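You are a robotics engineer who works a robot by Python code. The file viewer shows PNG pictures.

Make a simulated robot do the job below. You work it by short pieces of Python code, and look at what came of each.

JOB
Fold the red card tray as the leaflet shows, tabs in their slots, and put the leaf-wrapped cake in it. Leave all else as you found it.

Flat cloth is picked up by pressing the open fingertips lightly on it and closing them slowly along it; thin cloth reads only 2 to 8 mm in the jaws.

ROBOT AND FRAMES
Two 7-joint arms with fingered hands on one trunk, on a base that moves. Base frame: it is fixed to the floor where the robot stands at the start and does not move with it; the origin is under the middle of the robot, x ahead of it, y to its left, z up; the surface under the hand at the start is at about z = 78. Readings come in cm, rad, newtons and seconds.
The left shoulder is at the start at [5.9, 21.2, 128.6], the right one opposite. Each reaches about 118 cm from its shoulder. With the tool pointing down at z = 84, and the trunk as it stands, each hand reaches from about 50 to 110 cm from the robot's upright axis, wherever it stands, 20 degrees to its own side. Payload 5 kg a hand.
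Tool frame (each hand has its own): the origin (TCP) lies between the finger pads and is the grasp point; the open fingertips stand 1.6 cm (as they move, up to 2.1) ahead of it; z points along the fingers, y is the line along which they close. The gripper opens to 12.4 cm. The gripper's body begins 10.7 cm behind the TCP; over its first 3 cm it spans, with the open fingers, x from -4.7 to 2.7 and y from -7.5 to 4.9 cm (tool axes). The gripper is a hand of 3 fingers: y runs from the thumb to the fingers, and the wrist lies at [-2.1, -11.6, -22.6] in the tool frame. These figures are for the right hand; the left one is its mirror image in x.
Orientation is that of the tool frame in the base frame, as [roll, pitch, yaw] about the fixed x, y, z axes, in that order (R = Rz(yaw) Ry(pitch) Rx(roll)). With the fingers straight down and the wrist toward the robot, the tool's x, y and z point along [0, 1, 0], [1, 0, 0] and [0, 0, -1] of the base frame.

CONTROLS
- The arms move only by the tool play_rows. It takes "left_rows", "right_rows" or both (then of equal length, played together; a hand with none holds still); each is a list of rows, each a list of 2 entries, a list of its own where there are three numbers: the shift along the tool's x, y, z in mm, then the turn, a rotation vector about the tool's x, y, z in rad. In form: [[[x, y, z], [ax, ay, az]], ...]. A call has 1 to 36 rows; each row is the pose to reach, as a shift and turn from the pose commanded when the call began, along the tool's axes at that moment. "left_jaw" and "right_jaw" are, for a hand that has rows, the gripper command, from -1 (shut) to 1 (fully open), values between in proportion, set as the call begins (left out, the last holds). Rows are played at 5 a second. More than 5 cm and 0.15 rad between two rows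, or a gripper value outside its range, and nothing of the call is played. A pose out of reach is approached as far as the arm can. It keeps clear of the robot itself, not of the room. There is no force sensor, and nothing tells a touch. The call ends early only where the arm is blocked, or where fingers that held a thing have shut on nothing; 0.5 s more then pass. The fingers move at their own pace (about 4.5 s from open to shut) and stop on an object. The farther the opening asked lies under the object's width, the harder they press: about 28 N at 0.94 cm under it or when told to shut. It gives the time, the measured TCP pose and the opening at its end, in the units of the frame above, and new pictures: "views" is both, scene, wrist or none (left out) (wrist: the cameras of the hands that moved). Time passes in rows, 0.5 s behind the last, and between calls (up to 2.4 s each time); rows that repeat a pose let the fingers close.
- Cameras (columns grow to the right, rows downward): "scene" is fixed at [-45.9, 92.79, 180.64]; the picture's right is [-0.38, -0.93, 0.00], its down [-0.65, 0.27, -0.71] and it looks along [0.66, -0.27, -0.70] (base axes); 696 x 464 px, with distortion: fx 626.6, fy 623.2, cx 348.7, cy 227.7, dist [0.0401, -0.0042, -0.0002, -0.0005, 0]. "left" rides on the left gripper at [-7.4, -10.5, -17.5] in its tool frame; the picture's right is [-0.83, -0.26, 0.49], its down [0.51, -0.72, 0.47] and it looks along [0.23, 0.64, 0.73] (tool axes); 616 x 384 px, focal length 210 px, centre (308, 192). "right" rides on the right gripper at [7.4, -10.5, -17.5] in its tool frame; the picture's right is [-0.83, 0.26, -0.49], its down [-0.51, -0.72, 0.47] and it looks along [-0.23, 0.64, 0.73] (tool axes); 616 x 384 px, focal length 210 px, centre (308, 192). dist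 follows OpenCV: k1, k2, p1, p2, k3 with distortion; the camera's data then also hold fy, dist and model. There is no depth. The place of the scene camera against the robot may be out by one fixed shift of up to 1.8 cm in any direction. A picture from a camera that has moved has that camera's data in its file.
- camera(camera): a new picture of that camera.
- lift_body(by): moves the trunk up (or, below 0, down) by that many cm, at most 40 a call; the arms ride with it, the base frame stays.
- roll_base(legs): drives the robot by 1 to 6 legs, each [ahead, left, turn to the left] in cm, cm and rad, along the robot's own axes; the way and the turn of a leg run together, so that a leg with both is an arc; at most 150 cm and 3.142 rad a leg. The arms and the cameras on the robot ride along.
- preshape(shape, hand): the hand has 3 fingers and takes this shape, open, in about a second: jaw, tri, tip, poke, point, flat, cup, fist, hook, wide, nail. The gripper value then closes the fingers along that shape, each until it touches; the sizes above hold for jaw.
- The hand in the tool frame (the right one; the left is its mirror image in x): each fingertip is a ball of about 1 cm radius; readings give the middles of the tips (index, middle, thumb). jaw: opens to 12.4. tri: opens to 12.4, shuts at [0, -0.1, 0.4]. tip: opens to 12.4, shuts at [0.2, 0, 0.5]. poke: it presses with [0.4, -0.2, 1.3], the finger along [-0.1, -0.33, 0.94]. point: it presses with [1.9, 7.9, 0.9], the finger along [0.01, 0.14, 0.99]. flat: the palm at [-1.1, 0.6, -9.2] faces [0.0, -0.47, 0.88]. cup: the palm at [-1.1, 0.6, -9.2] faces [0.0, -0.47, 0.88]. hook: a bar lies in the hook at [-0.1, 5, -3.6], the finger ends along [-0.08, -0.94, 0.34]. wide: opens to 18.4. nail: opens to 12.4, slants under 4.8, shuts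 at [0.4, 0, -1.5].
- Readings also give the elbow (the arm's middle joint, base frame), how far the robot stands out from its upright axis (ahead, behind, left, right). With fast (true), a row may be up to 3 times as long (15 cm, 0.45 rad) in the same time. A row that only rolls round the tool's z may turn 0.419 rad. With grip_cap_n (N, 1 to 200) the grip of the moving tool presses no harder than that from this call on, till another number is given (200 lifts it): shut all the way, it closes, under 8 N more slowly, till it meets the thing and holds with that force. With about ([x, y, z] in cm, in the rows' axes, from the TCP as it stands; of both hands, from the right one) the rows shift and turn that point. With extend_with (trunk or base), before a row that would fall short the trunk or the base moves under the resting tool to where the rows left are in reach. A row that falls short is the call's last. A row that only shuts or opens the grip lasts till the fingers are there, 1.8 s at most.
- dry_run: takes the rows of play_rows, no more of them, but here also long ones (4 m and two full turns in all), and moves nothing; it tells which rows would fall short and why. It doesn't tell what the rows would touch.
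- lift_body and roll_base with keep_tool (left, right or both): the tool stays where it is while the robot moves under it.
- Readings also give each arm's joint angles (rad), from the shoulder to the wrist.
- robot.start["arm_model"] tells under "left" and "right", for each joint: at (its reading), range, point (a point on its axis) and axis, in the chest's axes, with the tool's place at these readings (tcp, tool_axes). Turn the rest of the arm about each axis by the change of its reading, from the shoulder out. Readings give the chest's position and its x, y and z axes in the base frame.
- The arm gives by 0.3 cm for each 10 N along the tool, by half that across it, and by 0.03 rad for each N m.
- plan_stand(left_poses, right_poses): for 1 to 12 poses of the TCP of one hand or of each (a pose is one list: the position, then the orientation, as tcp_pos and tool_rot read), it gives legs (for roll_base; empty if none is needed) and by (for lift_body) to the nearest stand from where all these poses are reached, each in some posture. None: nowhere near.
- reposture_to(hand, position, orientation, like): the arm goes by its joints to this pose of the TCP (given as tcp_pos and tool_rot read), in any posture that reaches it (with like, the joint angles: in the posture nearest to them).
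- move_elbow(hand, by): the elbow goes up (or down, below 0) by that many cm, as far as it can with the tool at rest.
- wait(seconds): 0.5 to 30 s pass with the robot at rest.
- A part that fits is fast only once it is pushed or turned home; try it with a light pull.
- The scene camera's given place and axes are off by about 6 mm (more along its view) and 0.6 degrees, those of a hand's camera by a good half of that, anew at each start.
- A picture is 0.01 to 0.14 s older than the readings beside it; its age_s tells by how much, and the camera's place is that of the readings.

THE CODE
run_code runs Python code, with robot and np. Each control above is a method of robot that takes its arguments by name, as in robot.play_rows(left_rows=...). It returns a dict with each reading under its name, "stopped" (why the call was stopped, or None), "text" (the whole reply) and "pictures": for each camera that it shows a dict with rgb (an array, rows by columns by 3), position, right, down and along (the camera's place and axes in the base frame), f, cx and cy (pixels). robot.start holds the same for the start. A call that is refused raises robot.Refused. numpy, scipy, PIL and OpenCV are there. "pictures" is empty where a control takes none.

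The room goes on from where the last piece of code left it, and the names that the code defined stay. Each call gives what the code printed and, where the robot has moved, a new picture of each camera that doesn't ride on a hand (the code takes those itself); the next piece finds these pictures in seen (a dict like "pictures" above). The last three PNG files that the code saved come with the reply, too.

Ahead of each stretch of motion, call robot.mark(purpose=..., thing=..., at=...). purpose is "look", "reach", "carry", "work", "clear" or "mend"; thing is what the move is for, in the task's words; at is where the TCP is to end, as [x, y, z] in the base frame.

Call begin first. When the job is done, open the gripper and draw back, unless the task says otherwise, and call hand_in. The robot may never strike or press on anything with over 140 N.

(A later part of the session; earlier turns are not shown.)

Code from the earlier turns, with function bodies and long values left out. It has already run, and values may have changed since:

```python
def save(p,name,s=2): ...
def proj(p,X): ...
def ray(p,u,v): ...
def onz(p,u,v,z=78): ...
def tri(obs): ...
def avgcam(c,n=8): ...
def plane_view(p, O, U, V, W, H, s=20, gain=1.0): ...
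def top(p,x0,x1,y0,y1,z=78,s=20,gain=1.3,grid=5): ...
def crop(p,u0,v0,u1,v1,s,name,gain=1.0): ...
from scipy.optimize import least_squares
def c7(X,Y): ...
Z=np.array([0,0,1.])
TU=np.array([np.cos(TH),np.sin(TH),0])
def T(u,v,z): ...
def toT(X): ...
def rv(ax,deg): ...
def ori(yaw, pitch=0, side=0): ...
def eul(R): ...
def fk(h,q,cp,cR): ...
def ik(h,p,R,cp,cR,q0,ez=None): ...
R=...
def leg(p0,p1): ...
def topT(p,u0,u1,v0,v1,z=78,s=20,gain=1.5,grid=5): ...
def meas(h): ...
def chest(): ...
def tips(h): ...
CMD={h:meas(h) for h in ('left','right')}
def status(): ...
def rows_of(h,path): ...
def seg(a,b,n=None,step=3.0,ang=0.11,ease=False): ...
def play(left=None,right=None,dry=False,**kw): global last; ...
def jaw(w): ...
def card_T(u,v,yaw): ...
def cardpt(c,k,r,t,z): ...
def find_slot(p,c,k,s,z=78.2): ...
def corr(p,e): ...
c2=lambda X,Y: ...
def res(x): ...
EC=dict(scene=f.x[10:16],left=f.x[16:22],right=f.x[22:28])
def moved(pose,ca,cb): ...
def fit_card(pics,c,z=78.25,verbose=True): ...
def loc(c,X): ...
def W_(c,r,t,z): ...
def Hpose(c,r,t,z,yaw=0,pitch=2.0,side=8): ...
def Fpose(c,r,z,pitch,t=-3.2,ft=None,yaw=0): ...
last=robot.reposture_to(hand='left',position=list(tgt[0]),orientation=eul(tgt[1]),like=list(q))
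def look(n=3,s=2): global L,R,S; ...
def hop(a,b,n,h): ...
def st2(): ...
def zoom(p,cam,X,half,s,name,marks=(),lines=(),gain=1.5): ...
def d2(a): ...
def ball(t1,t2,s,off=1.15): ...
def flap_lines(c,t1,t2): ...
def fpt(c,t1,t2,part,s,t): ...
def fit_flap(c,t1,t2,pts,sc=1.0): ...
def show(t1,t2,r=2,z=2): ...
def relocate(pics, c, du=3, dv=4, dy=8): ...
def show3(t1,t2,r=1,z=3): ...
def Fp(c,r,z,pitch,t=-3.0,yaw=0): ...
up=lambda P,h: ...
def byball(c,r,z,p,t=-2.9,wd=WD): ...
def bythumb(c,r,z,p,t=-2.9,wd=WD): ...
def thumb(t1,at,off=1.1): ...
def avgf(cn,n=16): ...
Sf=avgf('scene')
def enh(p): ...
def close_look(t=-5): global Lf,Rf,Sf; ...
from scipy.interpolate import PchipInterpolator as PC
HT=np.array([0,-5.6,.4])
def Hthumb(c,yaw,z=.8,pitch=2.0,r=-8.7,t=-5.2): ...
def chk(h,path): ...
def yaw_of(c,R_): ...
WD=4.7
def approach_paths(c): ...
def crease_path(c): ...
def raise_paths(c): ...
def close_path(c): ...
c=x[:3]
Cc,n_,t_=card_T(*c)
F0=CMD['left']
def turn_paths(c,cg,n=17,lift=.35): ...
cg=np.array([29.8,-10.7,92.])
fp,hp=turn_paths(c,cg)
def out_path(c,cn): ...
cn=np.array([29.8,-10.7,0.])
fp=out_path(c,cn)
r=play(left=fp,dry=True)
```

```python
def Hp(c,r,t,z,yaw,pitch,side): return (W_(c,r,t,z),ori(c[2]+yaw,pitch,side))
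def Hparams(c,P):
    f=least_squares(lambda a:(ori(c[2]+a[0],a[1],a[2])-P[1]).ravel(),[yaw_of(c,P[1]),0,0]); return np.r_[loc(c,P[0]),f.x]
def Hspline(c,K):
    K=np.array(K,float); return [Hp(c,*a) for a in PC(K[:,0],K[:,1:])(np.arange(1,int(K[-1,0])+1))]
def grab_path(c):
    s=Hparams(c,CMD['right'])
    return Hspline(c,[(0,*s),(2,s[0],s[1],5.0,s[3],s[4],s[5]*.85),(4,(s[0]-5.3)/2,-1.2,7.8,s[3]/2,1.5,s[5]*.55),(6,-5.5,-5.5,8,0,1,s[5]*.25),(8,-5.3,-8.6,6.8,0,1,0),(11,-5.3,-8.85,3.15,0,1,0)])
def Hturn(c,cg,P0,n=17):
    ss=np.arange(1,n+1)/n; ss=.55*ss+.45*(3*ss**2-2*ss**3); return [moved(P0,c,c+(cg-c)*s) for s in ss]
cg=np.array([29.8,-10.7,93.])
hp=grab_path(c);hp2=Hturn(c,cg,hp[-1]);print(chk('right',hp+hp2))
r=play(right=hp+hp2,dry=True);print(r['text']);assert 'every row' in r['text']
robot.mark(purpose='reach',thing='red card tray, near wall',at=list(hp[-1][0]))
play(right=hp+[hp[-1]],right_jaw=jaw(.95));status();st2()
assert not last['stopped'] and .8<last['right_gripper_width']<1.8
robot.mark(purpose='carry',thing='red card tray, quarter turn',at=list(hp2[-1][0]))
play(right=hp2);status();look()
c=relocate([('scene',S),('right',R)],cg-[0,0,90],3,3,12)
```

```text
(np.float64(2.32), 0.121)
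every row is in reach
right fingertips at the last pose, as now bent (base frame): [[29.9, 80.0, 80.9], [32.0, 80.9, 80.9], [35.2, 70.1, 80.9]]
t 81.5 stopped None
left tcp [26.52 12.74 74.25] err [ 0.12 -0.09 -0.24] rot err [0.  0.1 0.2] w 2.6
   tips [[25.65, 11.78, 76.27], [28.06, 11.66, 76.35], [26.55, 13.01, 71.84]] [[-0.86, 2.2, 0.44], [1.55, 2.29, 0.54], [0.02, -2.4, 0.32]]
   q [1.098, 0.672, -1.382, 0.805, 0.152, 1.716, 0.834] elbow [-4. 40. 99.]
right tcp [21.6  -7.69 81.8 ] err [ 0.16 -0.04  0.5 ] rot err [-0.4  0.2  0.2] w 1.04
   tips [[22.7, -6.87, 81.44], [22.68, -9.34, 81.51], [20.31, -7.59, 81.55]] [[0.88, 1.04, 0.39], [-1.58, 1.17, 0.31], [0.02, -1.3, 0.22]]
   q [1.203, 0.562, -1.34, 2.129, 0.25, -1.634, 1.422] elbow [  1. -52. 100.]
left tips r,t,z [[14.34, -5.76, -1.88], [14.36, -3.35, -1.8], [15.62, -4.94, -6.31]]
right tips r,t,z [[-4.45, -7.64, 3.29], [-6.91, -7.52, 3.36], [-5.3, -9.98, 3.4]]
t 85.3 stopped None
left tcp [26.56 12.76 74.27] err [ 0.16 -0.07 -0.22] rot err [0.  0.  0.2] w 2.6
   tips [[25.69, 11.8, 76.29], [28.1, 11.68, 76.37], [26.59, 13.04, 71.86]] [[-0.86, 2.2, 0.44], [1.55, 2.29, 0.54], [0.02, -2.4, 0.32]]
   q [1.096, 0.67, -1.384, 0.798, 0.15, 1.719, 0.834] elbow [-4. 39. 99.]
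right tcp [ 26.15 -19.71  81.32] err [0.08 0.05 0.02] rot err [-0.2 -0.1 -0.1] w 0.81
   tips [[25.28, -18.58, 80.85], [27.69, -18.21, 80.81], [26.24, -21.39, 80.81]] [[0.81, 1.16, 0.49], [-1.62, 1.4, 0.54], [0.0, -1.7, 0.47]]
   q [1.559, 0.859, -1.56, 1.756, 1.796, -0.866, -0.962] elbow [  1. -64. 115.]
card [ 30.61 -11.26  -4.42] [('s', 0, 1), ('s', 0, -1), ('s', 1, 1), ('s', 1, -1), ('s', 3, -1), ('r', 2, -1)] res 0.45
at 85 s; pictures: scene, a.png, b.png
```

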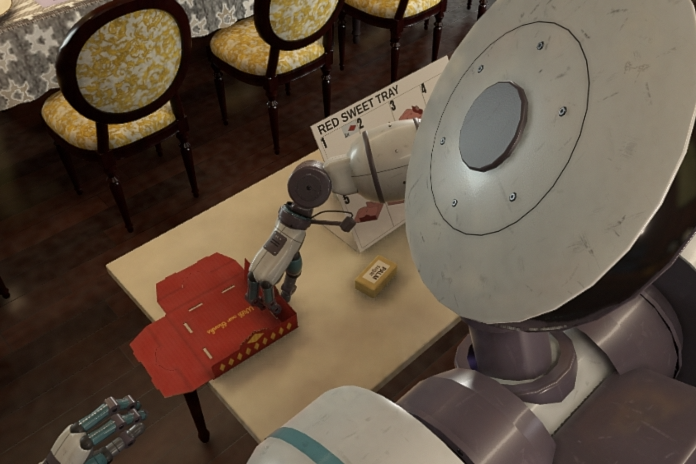

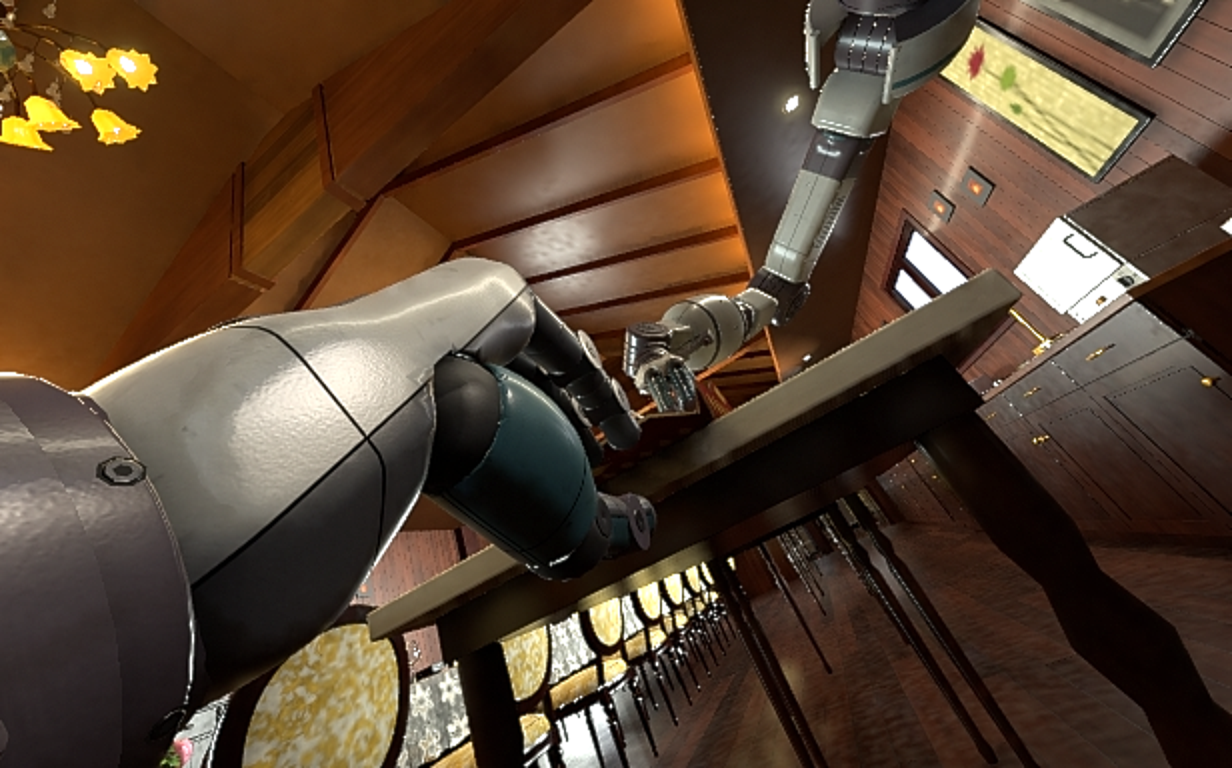

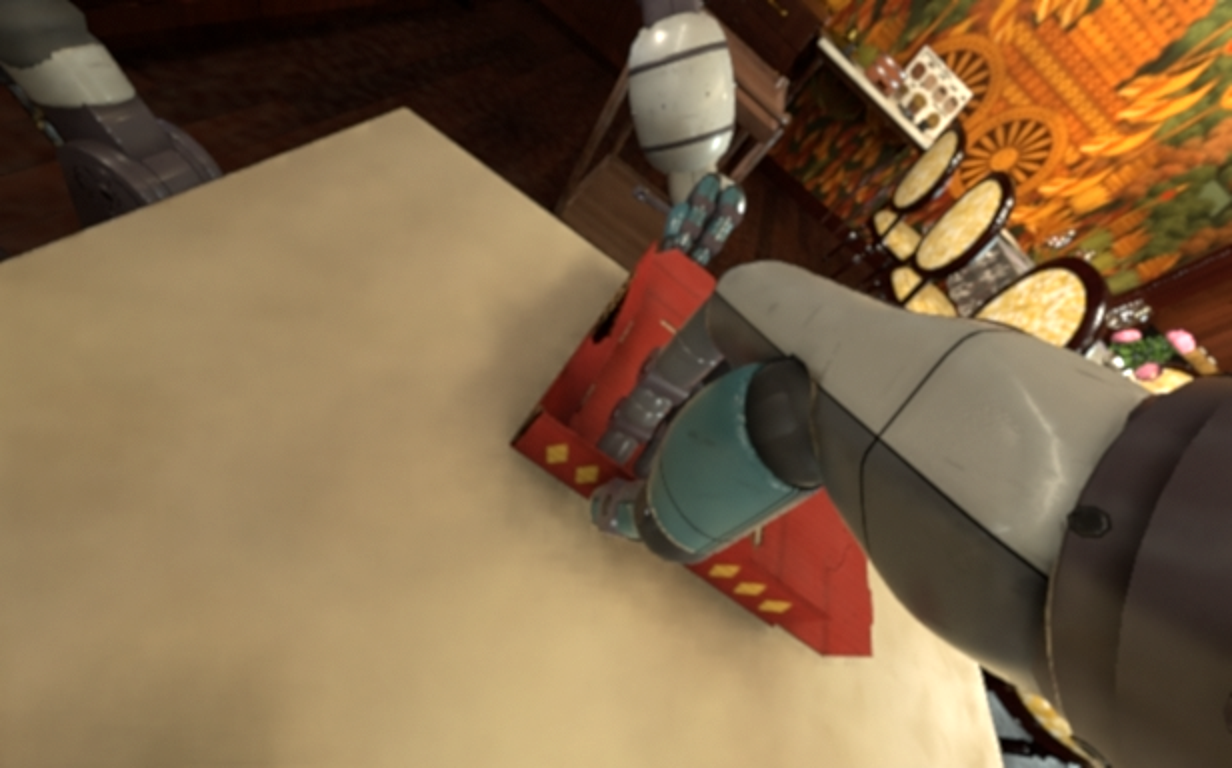

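```python
def fit_card(pics,c,z=78.15,ks=None,verbose=True):
    ks=KS if ks is None else ks; c_in=np.array(c,float)
    for it in range(2):
        ob=[]
        for cam,p in pics:
            p=corr(p,EC[cam])
            for k in ks:
                for s in (1,-1):
                    px=find_slot(p,c,k,s,z)
                    if px is not None: ob.append((cam,k,s,onz(p,*px,z)+(TU*.17 if cam=='scene' else 0)))
        if len(set(o[1:3] for o in ob))<2: print('too few slots',[(o[:3],loc(c_in,o[3]).round(2)) for o in ob]); return c_in
        f=least_squares(lambda x:np.concatenate([(cardpt(x,k,7.47,s*3.8,z)-X)[:2] for _,k,s,X in ob]),c,loss='soft_l1',f_scale=.15);c=f.x
    if verbose: print('card',c.round(2),[(o[0][0],o[1],o[2]) for o in ob],'res',np.abs(f.fun).max().round(2))
    return c
KS=(0,1)
c=fit_card([('scene',S)],c)
TF=-3.4
def byball(c,r,z,p,t=None,wd=WD): return Fpose(c,r,z,p,t=TF,ft=[0,wd/2-.1,.5])
def bythumb(c,r,z,p,t=None,wd=WD): return Fpose(c,r,z,p,t=TF,ft=[0,-wd/2-.1,.35])
def hold_paths(c):
    s=Hparams(c,CMD['right']); e=Hparams(c,Hthumb(c,64,.65,r=-8.8))
    hp=Hspline(c,[(0,*s),(1,s[0],s[1],s[2]+.3,*s[3:]),(4,s[0]+.8,s[1],7.8,s[3]-2,1,1),(7,-13.5,-3.7,8.3,s[3]-12,1.3,3),(10,-7.5,-3.2,7,e[3]+10,1.7,6),(13,e[0]-.3,e[1],3.6,e[3]+1,*e[4:]),(15,e[0],e[1],e[2]+.7,*e[3:]),(17,*e)])
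    E=byball(c,8.4,-1.3,78); M=byball(c,10,-1.7,77)
    fp=[CMD['left']]*10+seg(CMD['left'],M,4)+seg(M,E,3)
    return fp,hp
fp,hp=hold_paths(c);print(chk('left',fp),chk('right',hp))
r=play(left=fp+crease_path(c),right=hp,dry=True);print(r['text']);assert 'every row' in r['text']
robot.mark(purpose='reach',thing='red card tray, third wall',at=list(fp[-1][0]))
play(left=fp,right=hp,right_jaw=jaw(9))
c=fit_card([('right',avgcam('right',2)),('scene',avgcam('scene',2))],c);st2()
assert not last['stopped'] and abs(loc(c,tips('left')[0])[0]-8.5)<.6
fp=crease_path(c)
robot.mark(purpose='work',thing='red card tray, third wall',at=list(fp[-1][0]))
play(left=fp);status();look()
c=fit_card([('right',R),('scene',S)],c);st2();show3(10,62,2,2)
```

```text
card [ 30.77 -11.27  -4.22] [('s', 0, 1), ('s', 0, -1), ('s', 1, 1), ('s', 1, -1)] res 0.03
(np.float64(1.06), 0.019) (np.float64(2.27), 0.07)
every row is in reach
left fingertips at the last pose, as now bent (base frame): [[25.5, 99.1, 81.3], [27.8, 99.8, 81.3], [26.1, 100.5, 76.9]]
right fingertips at the last pose, as now bent (base frame): [[29.4, 90.9, 79.0], [31.8, 90.7, 78.7], [29.7, 87.9, 78.9]]
card [ 30.7  -11.49  -4.45] [('r', 0, -1), ('r', 1, 1), ('s', 1, 1)] res 0.08
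left tips r,t,z [[8.96, -4.06, -1.34], [9.1, -1.76, -1.5], [10.03, -3.19, -5.81]]
right tips r,t,z [[1.33, -1.19, 1.52], [0.33, 1.15, 1.34], [-8.87, -5.22, 1.23]]
t 90.9 stopped None
left tcp [28.75  5.88 79.28] err [0.11 0.02 0.02] rot err [ 0.1  0.3 -0. ] w 2.63
   tips [[27.77, 4.93, 81.39], [30.24, 4.82, 81.44], [28.79, 6.07, 76.87]] [[-0.91, 2.28, 0.55], [1.57, 2.31, 0.48], [0.02, -2.4, 0.32]]
   q [1.15, 0.635, -1.365, 0.904, 0.134, 1.637, 0.904] elbow [-2. 38. 99.]
right tcp [28.73 -5.47 79.98] err [ 0.23 -0.07  0.59] rot err [ 0.1 -0.4  0.4] w 8.78
   tips [[30.69, -0.35, 79.69], [32.83, -1.81, 79.56], [25.91, -10.42, 79.5]] [[0.85, 5.39, 0.58], [-1.73, 5.22, 0.36], [-0.13, -5.71, 0.28]]
   q [1.595, 0.654, -1.662, 1.759, 1.262, -0.634, 0.133] elbow [  7. -56. 114.]
card [ 30.74 -11.68  -4.29] [('r', 0, -1), ('r', 1, 1), ('s', 1, 1)] res 0.08
left tips r,t,z [[6.84, -4.2, 3.24], [6.91, -1.73, 3.29], [8.05, -3.27, -1.28]]
right tips r,t,z [[1.79, -0.9, 1.54], [0.5, 1.35, 1.41], [-8.61, -4.91, 1.35]]
at 91 s; pictures: scene, b.png, a.png, c.png
```

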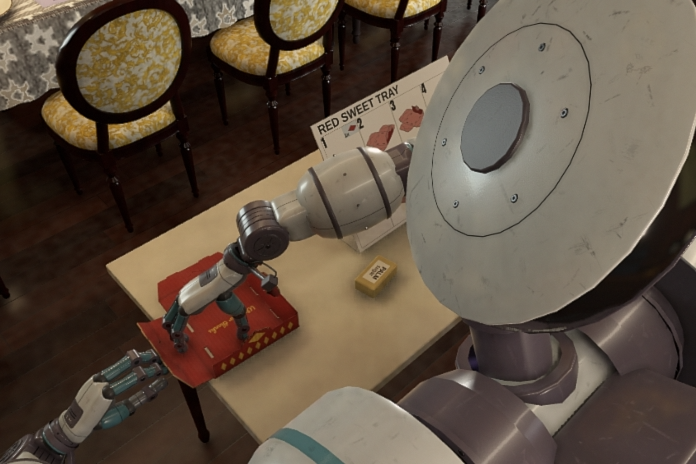

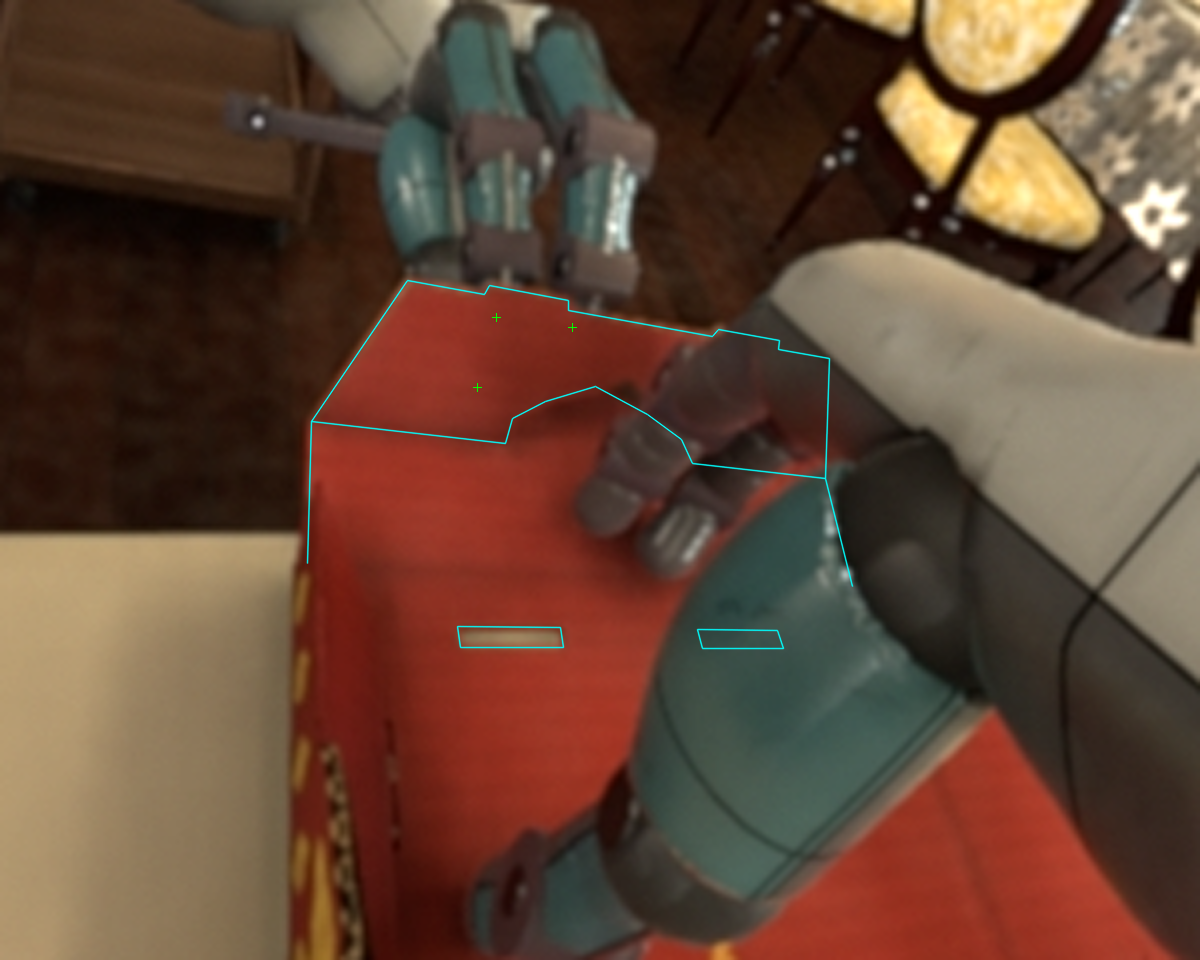

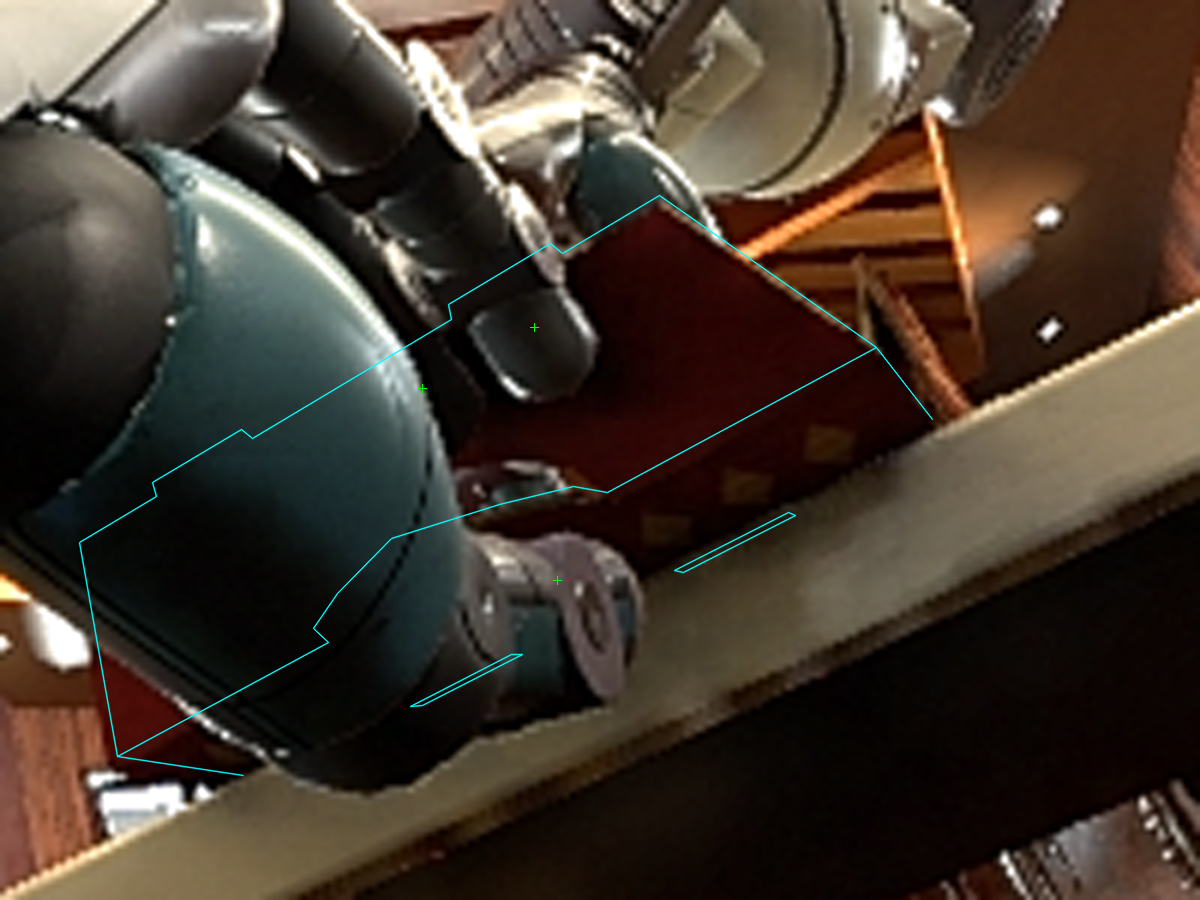

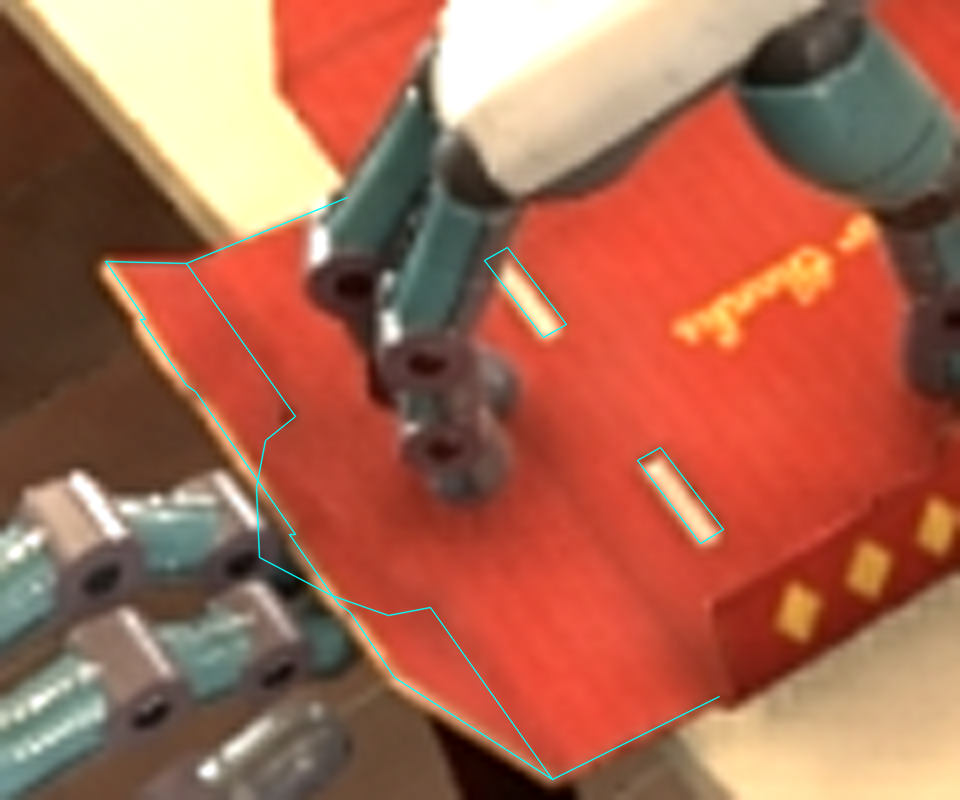

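```python
def raise_paths(c):
    fp=[byball(c,r,z,78,wd=WD) for r,z in [(6.1,3.5),(5.6,3.7),(5.2,3.75),(4.75,3.8),(4.2,3.8),(3.6,3.85)]]
    fp+=[bythumb(c,*thumb(t1,at),p,wd=WD) for t1,at,p in [(9,4,76),(16,4,72),(24,3.9,67),(33,3.8,61),(43,3.7,54)]]
    H0=CMD['right']; pv=H0[0]+H0[1]@HT; y0=yaw_of([0,0,0],H0[1]); hp=[]
    for dy,pi_,sd_,dz in [(0,2,8,0),(3,2.6,8,.15),(10,3.7,8,.2),(18,4.8,8,.2),(26,5,8,.2),(34,5,9,.2),(42,5,10,.2),(50,5,11,.2),(58,4.8,12,.2),(64,4,12,.15),(67,2.4,12,.05)]:
        R_=ori(y0-dy,pi_,sd_);hp.append((pv-Z*dz-R_@HT,R_))
    return fp,hp
fp,hp=raise_paths(c);print(chk('left',fp),chk('right',hp))
r=play(left=fp+close_path(c),right=hp,dry=True);print(r['text']);assert 'every row' in r['text']
robot.mark(purpose='work',thing='red card tray, third wall',at=list(fp[-1][0]))
play(left=fp,right=hp);status();look()
c=fit_card([('right',R),('scene',S)],c-[0,.4,0]);st2();show3(40,150)
```

```text
(np.float64(0.83), 0.122) (np.float64(0.78), 0.141)
every row is in reach
left fingertips at the last pose, as now bent (base frame): [[28.5, 89.2, 80.7], [30.9, 89.9, 80.7], [28.0, 94.0, 80.8]]
right fingertips at the last pose, as now bent (base frame): [[39.6, 87.4, 79.3], [39.9, 85.1, 78.9], [29.0, 83.9, 78.8]]
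t 93.6 stopped None
left tcp [28.24  0.32 81.97] err [ 0.01 -0.02 -0.09] rot err [0.1 0.1 0. ] w 2.68
   tips [[27.27, -1.25, 83.38], [29.72, -1.41, 83.54], [28.3, 1.37, 79.84]] [[-0.85, 2.1, 0.49], [1.6, 2.22, 0.38], [-0.02, -2.34, 0.4]]
   q [1.326, 0.81, -1.503, 1.34, -0.077, 1.107, 1.016] elbow [ -1.  45. 107.]
right tcp [ 31.32 -11.06  79.98] err [ 0.15 -0.08  0.6 ] rot err [ 0.2  0.3 -0.3] w 9.31
   tips [[36.89, -10.88, 79.85], [36.65, -13.08, 79.48], [25.66, -9.98, 79.45]] [[0.75, 5.5, 0.52], [-1.49, 5.51, 0.41], [0.32, -5.76, 0.38]]
   q [1.223, 0.661, -1.29, 1.96, 0.325, -1.258, 1.485] elbow [ -1. -56. 102.]
card [ 30.39 -11.82  -4.81] [('r', 0, 1), ('r', 1, 1), ('r', 1, -1), ('s', 0, 1), ('s', 1, 1)] res 0.21
left tips r,t,z [[0.77, -3.99, 5.23], [0.82, -1.54, 5.39], [3.47, -3.18, 1.69]]
right tips r,t,z [[-8.01, 6.4, 1.7], [-10.23, 6.35, 1.33], [-8.07, -4.86, 1.3]]
at 94 s; pictures: scene, b.png, a.png, c.png
```

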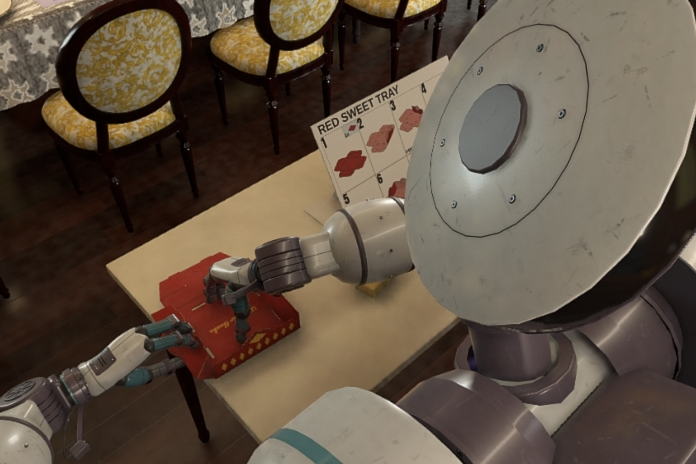

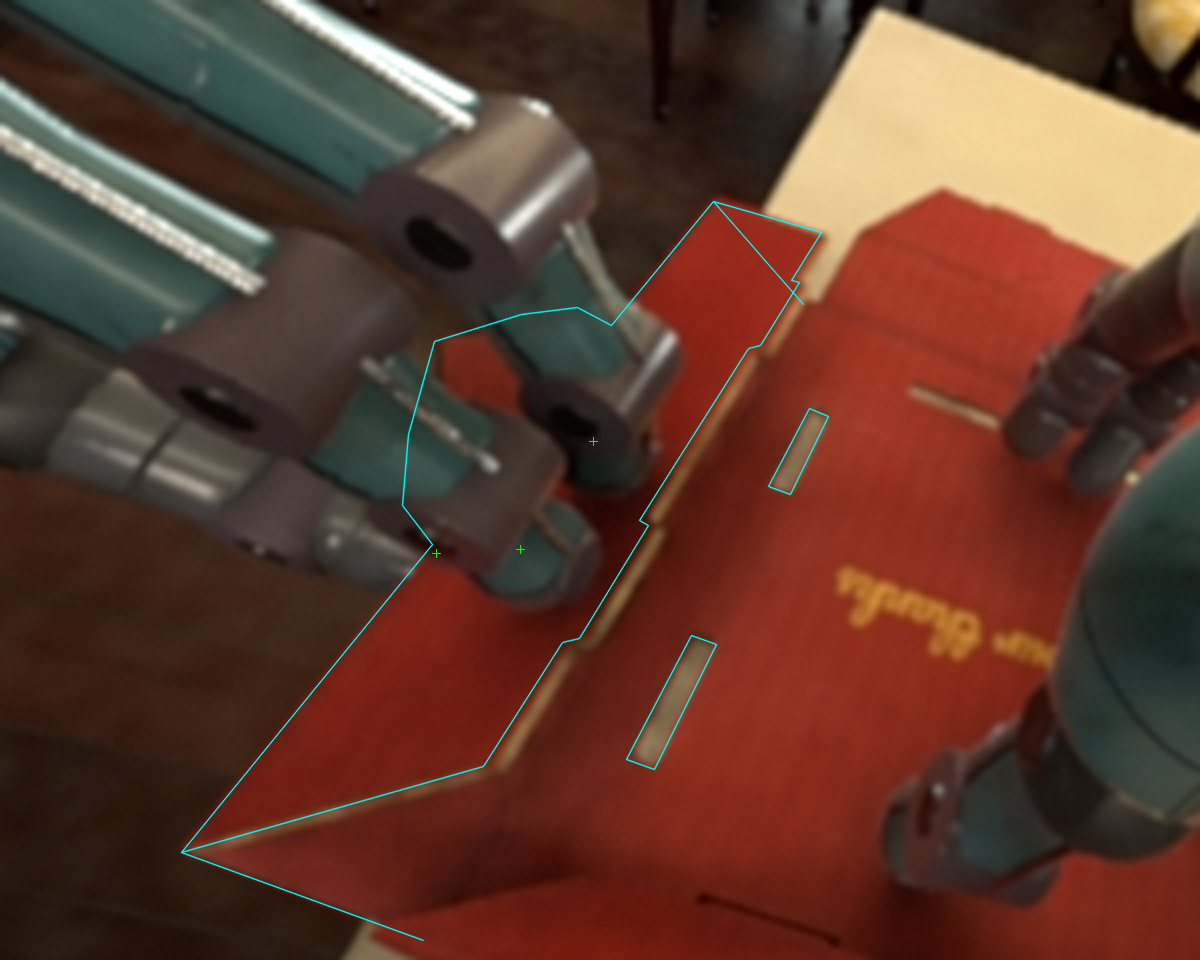

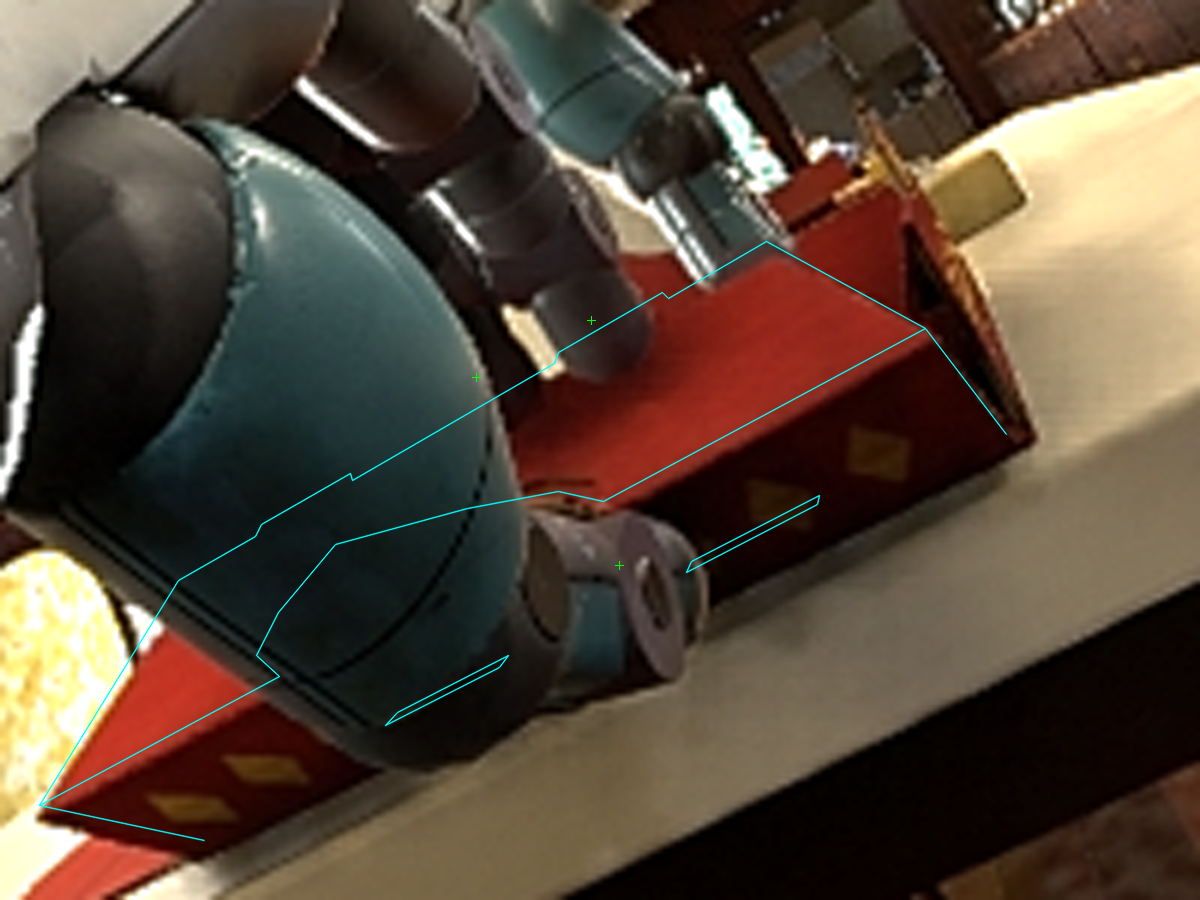

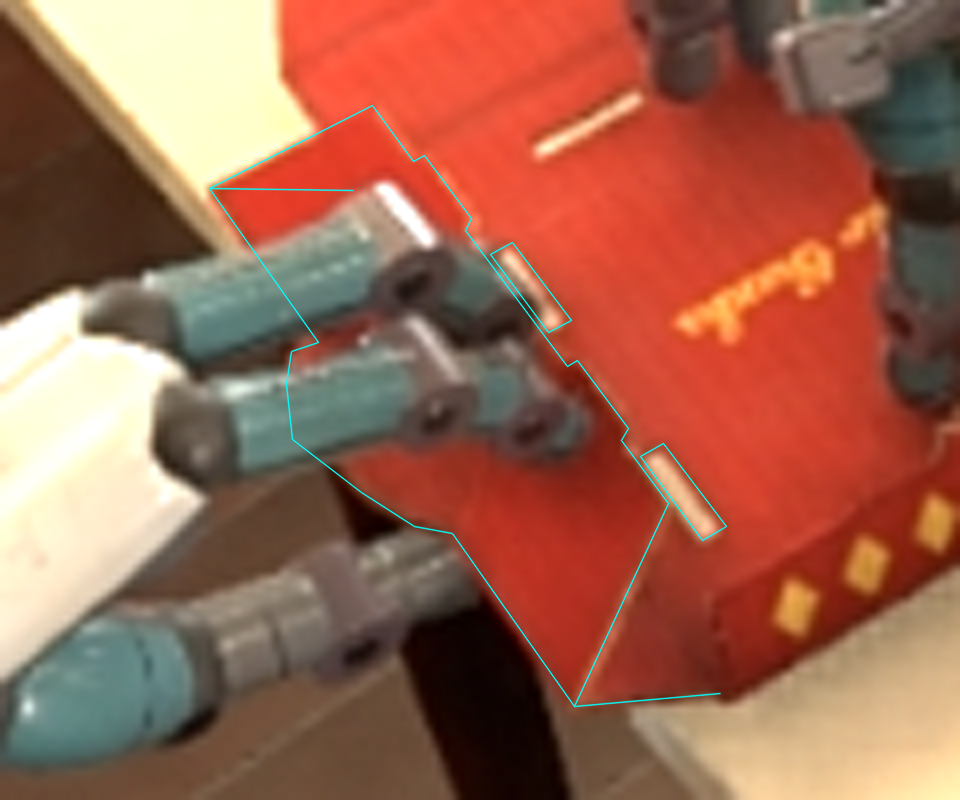

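```python
def up_path(c): return [bythumb(c,*thumb(t1,at),p,wd=4.55) for t1,at,p in [(52,3.7,48),(61,3.65,41),(70,3.6,34),(78,3.45,27),(83,3.25,19.5),(86,3.05,12),(87,2.9,7)]]
def seat_path(c): return [Fp(c,r,z,p,t=TF) for r,z,p in [(-.9,3.2,3),(-.75,3.0,1),(-.6,2.9,1),(-.58,2.8,1)]]
fp=up_path(c);sp=seat_path(c);print(chk('left',fp+sp),loc(c,fp[-1][0]))
r=play(left=fp+sp,dry=True);print(r['text']);assert 'every row' in r['text']
robot.mark(purpose='work',thing='red card tray, third wall',at=list(fp[-1][0]))
play(left=fp);st2();assert not last['stopped']
robot.mark(purpose='work',thing='third wall tabs into their slots',at=list(sp[-1][0]))
play(left=sp,left_jaw=jaw(1.0));status();st2();close_look()
zoom(Sf,'scene',W_(c,-8,0,1),(80,60),7,'c.png',gain=1.8);
```

```text
(np.float64(0.74), 0.131) [-1.06437608 -3.4         3.47528694]
every row is in reach
left fingertips at the last pose, as now bent (base frame): [[28.1, 89.5, 80.5], [30.6, 90.1, 80.6], [27.7, 94.2, 80.6]]
left tips r,t,z [[-3.31, -4.16, 3.23], [-3.3, -1.69, 3.37], [1.21, -3.33, 2.77]]
right tips r,t,z [[-7.94, 6.12, 1.8], [-10.31, 6.15, 1.27], [-8.21, -5.08, 1.26]]
STOPPED t: 97.5
left_tcp_pos: [28.52, 91.94, 81.04]
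left_tool_rot: [3.122, 0.0, 0.282]
left_gripper_width: 1.58
left_shape: jaw
left_fingertips: [[-0.77, 1.3, 0.22], [1.51, 1.5, 0.3], [-0.03, -1.34, 0.16]]
left_joint angles: [2.049, 0.63, -2.251, 1.7, -0.775, 0.497, 1.909]
left_elbow: [-2.44, 123.86, 129.37]
right_tcp_pos: [34.56, 85.32, 80.06]
right_tool_rot: [3.1, -0.212, 1.819]
right_gripper_width: 8.87
right_shape: jaw
right_fingertips: [[0.75, 5.5, 0.52], [-1.57, 5.22, 0.55], [-0.22, -5.17, 0.38]]
right_joint angles: [1.22, 0.66, -1.29, 1.962, 0.318, -1.269, 1.491]
right_elbow: [21.05, 31.66, 102.4]
left joints allow a turn about the tool's z of: [2.793, -0.349]
trunk travel left (down, up): [-47.7, 8.6]
robot x, y, heading: [-28.99, 63.64, 0.357]
stands out: [75.9, 26.0, 56.8, 56.2]
chest position: [-25.43, 65.11, 129.47]
chest axes: [[0.8644, 0.3225, -0.3858], [-0.3495, 0.9369, 0.0], [0.3615, 0.1349, 0.9226]]
stopped in row 4 (right hand): the held thing left the tool; the commanded pose is now the measured one
t 97.5 stopped stopped in row 4 (right hand): the held thing left the tool; the commanded pose is now the measured one
left tcp [27.93 -2.6  81.04] err [0. 0. 0.] rot err [0. 0. 0.] w 1.58
   tips [[27.06, -3.83, 80.85], [29.31, -4.22, 80.77], [28.01, -1.26, 80.85]] [[-0.77, 1.3, 0.22], [1.51, 1.5, 0.3], [-0.03, -1.34, 0.16]]
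   q [2.049, 0.63, -2.251, 1.7, -0.775, 0.497, 1.909] elbow [ 10.  38. 129.]
right tcp [ 31.21 -10.93  80.06] err [0.05 0.04 0.68] rot err [ 0.1  0.2 -0. ] w 8.87
   tips [[36.78, -10.79, 79.93], [36.25, -13.0, 79.4], [26.09, -10.42, 79.43]] [[0.75, 5.5, 0.52], [-1.57, 5.22, 0.55], [-0.22, -5.17, 0.38]]
   q [1.22, 0.66, -1.29, 1.962, 0.318, -1.269, 1.491] elbow [ -1. -56. 102.]
left tips r,t,z [[-1.82, -3.99, 2.7], [-2.02, -1.71, 2.62], [0.82, -3.25, 2.7]]
right tips r,t,z [[-7.93, 6.29, 1.78], [-10.18, 5.94, 1.25], [-8.47, -4.4, 1.28]]
at 97 s; pictures: scene, b.png, a.png, c.png
```

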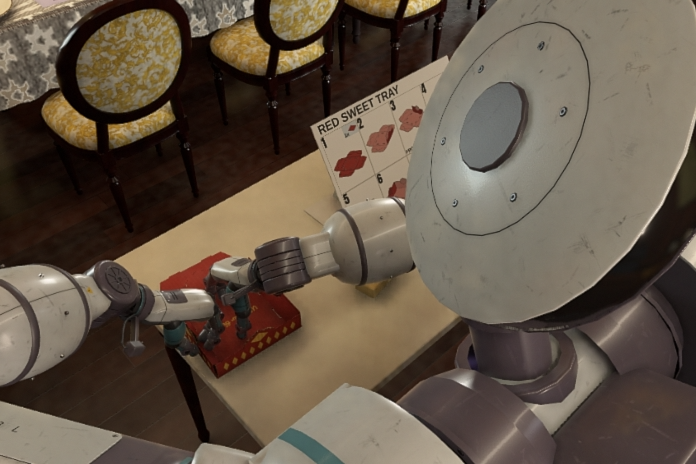

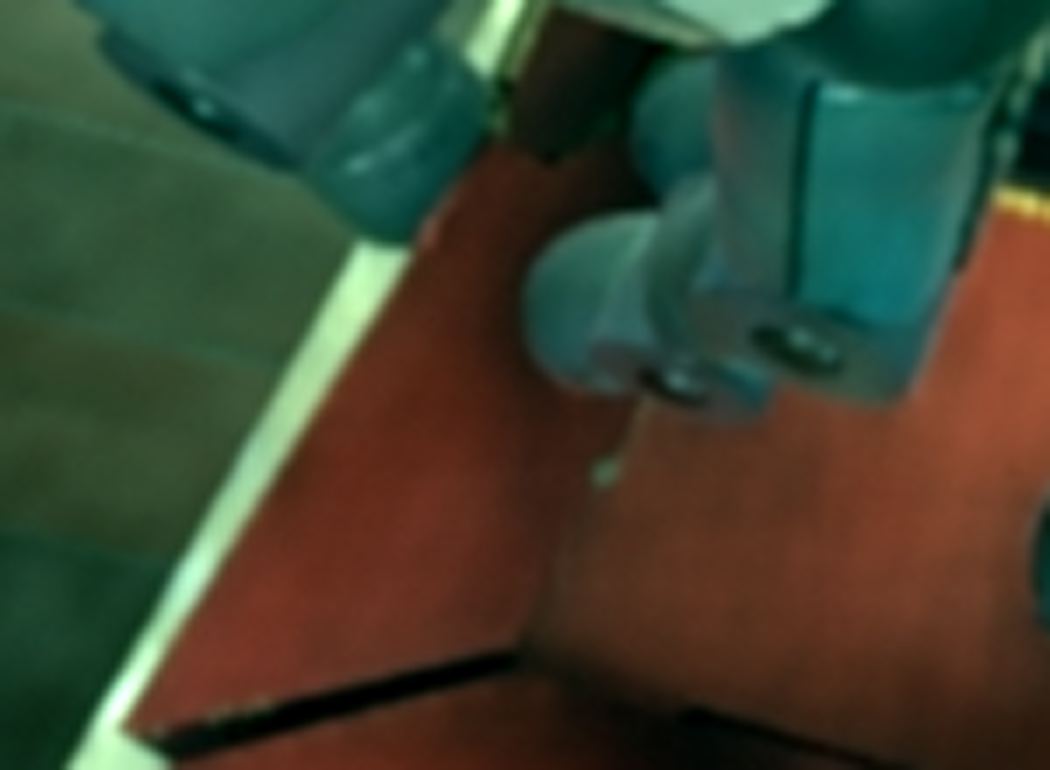

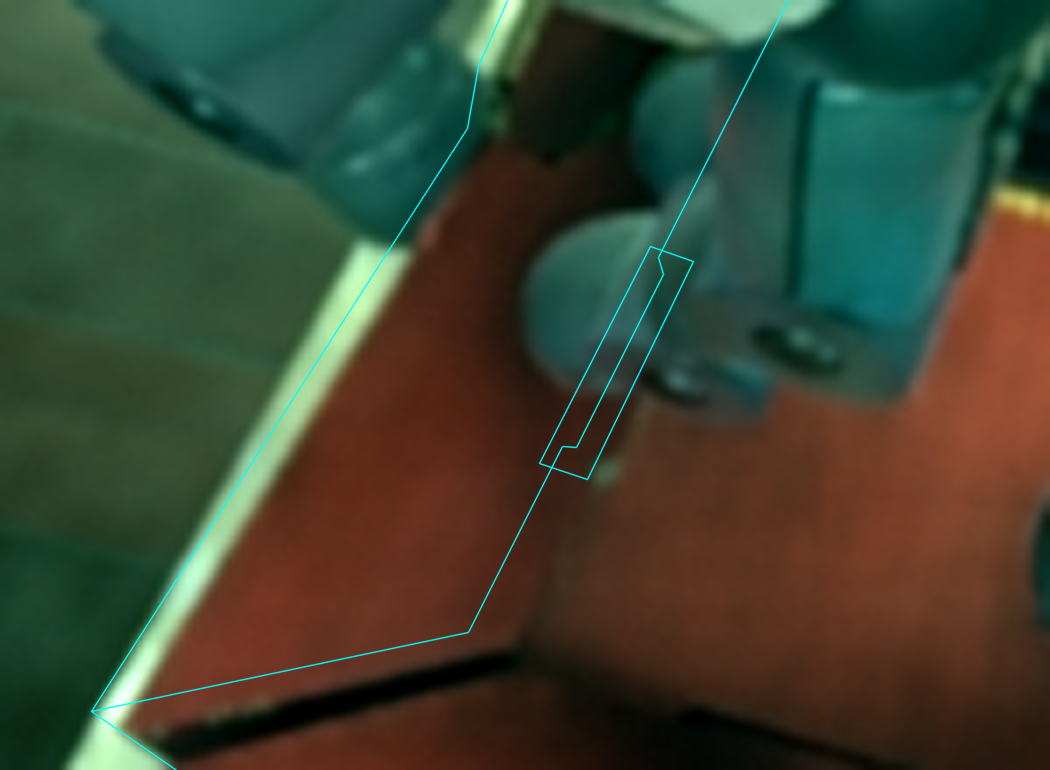

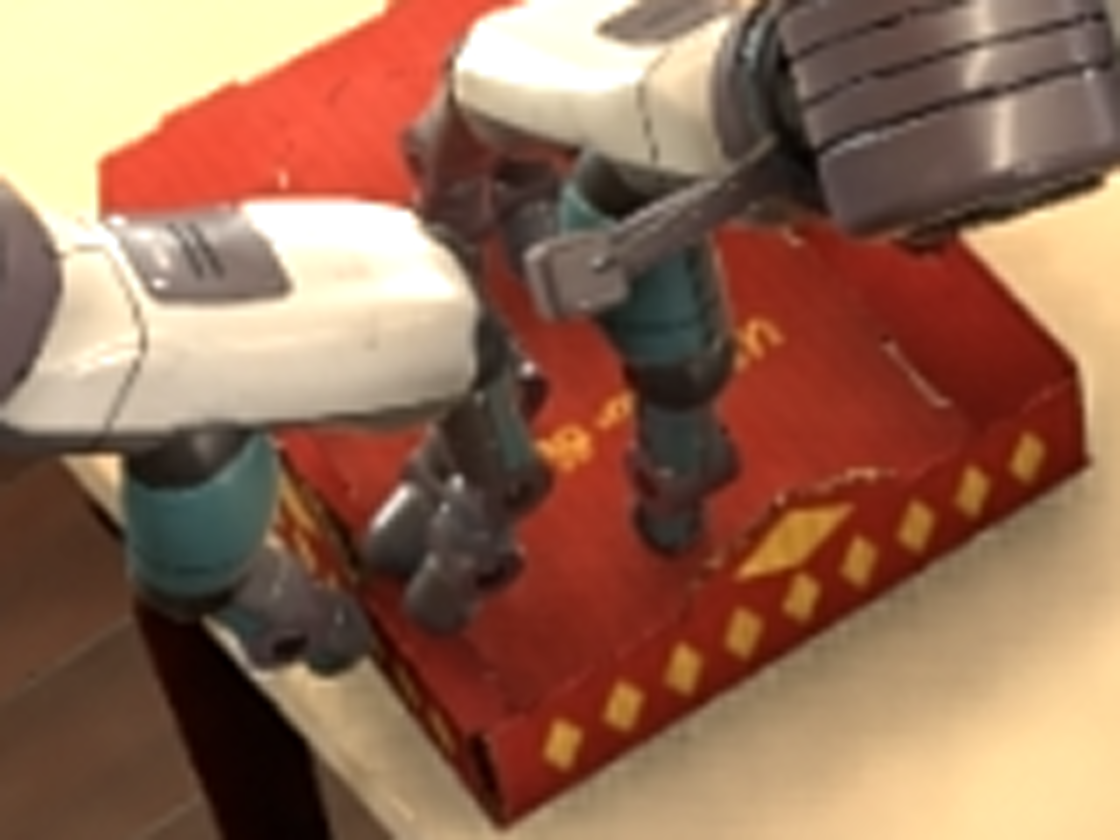

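```python
c=c+[0,-.2,0]
Cc,n_,t_=card_T(*c)
F0=CMD['left']
fp=[(F0[0]+n_*a+Z*b,F0[1]) for a,b in [(.08,-.05),(.15,-.1)]]
robot.mark(purpose='work',thing='third wall tabs into their slots',at=list(fp[-1][0]))
play(left=fp,left_jaw=jaw(.65));status();st2();close_look()
```

```text
t 98.4 stopped None
left tcp [27.81 -2.58 81.27] err [-0.14 -0.13  0.33] rot err [-0.2 -0.   0. ] w 1.1
   tips [[26.86, -3.85, 80.86], [29.2, -4.15, 80.96], [27.9, -1.35, 81.07]] [[-0.84, 1.33, 0.44], [1.52, 1.44, 0.34], [-0.01, -1.24, 0.17]]
   q [2.044, 0.634, -2.246, 1.698, -0.773, 0.503, 1.902] elbow [ 10.  39. 130.]
right tcp [ 31.31 -11.05  80.1 ] err [ 0.15 -0.07  0.72] rot err [-0.2  0.   0. ] w 8.96
   tips [[36.88, -10.91, 80.0], [36.65, -13.1, 79.54], [25.69, -10.16, 79.55]] [[0.75, 5.5, 0.52], [-1.5, 5.53, 0.51], [0.1, -5.71, 0.32]]
   q [1.218, 0.66, -1.292, 1.962, 0.312, -1.267, 1.492] elbow [ -0. -56. 102.]
left tips r,t,z [[-1.65, -4.2, 2.71], [-1.75, -1.84, 2.81], [0.93, -3.37, 2.92]]
right tips r,t,z [[-7.85, 6.38, 1.85], [-10.05, 6.34, 1.39], [-8.04, -4.84, 1.4]]
at 98 s; pictures: scene, b.png, a.png
```

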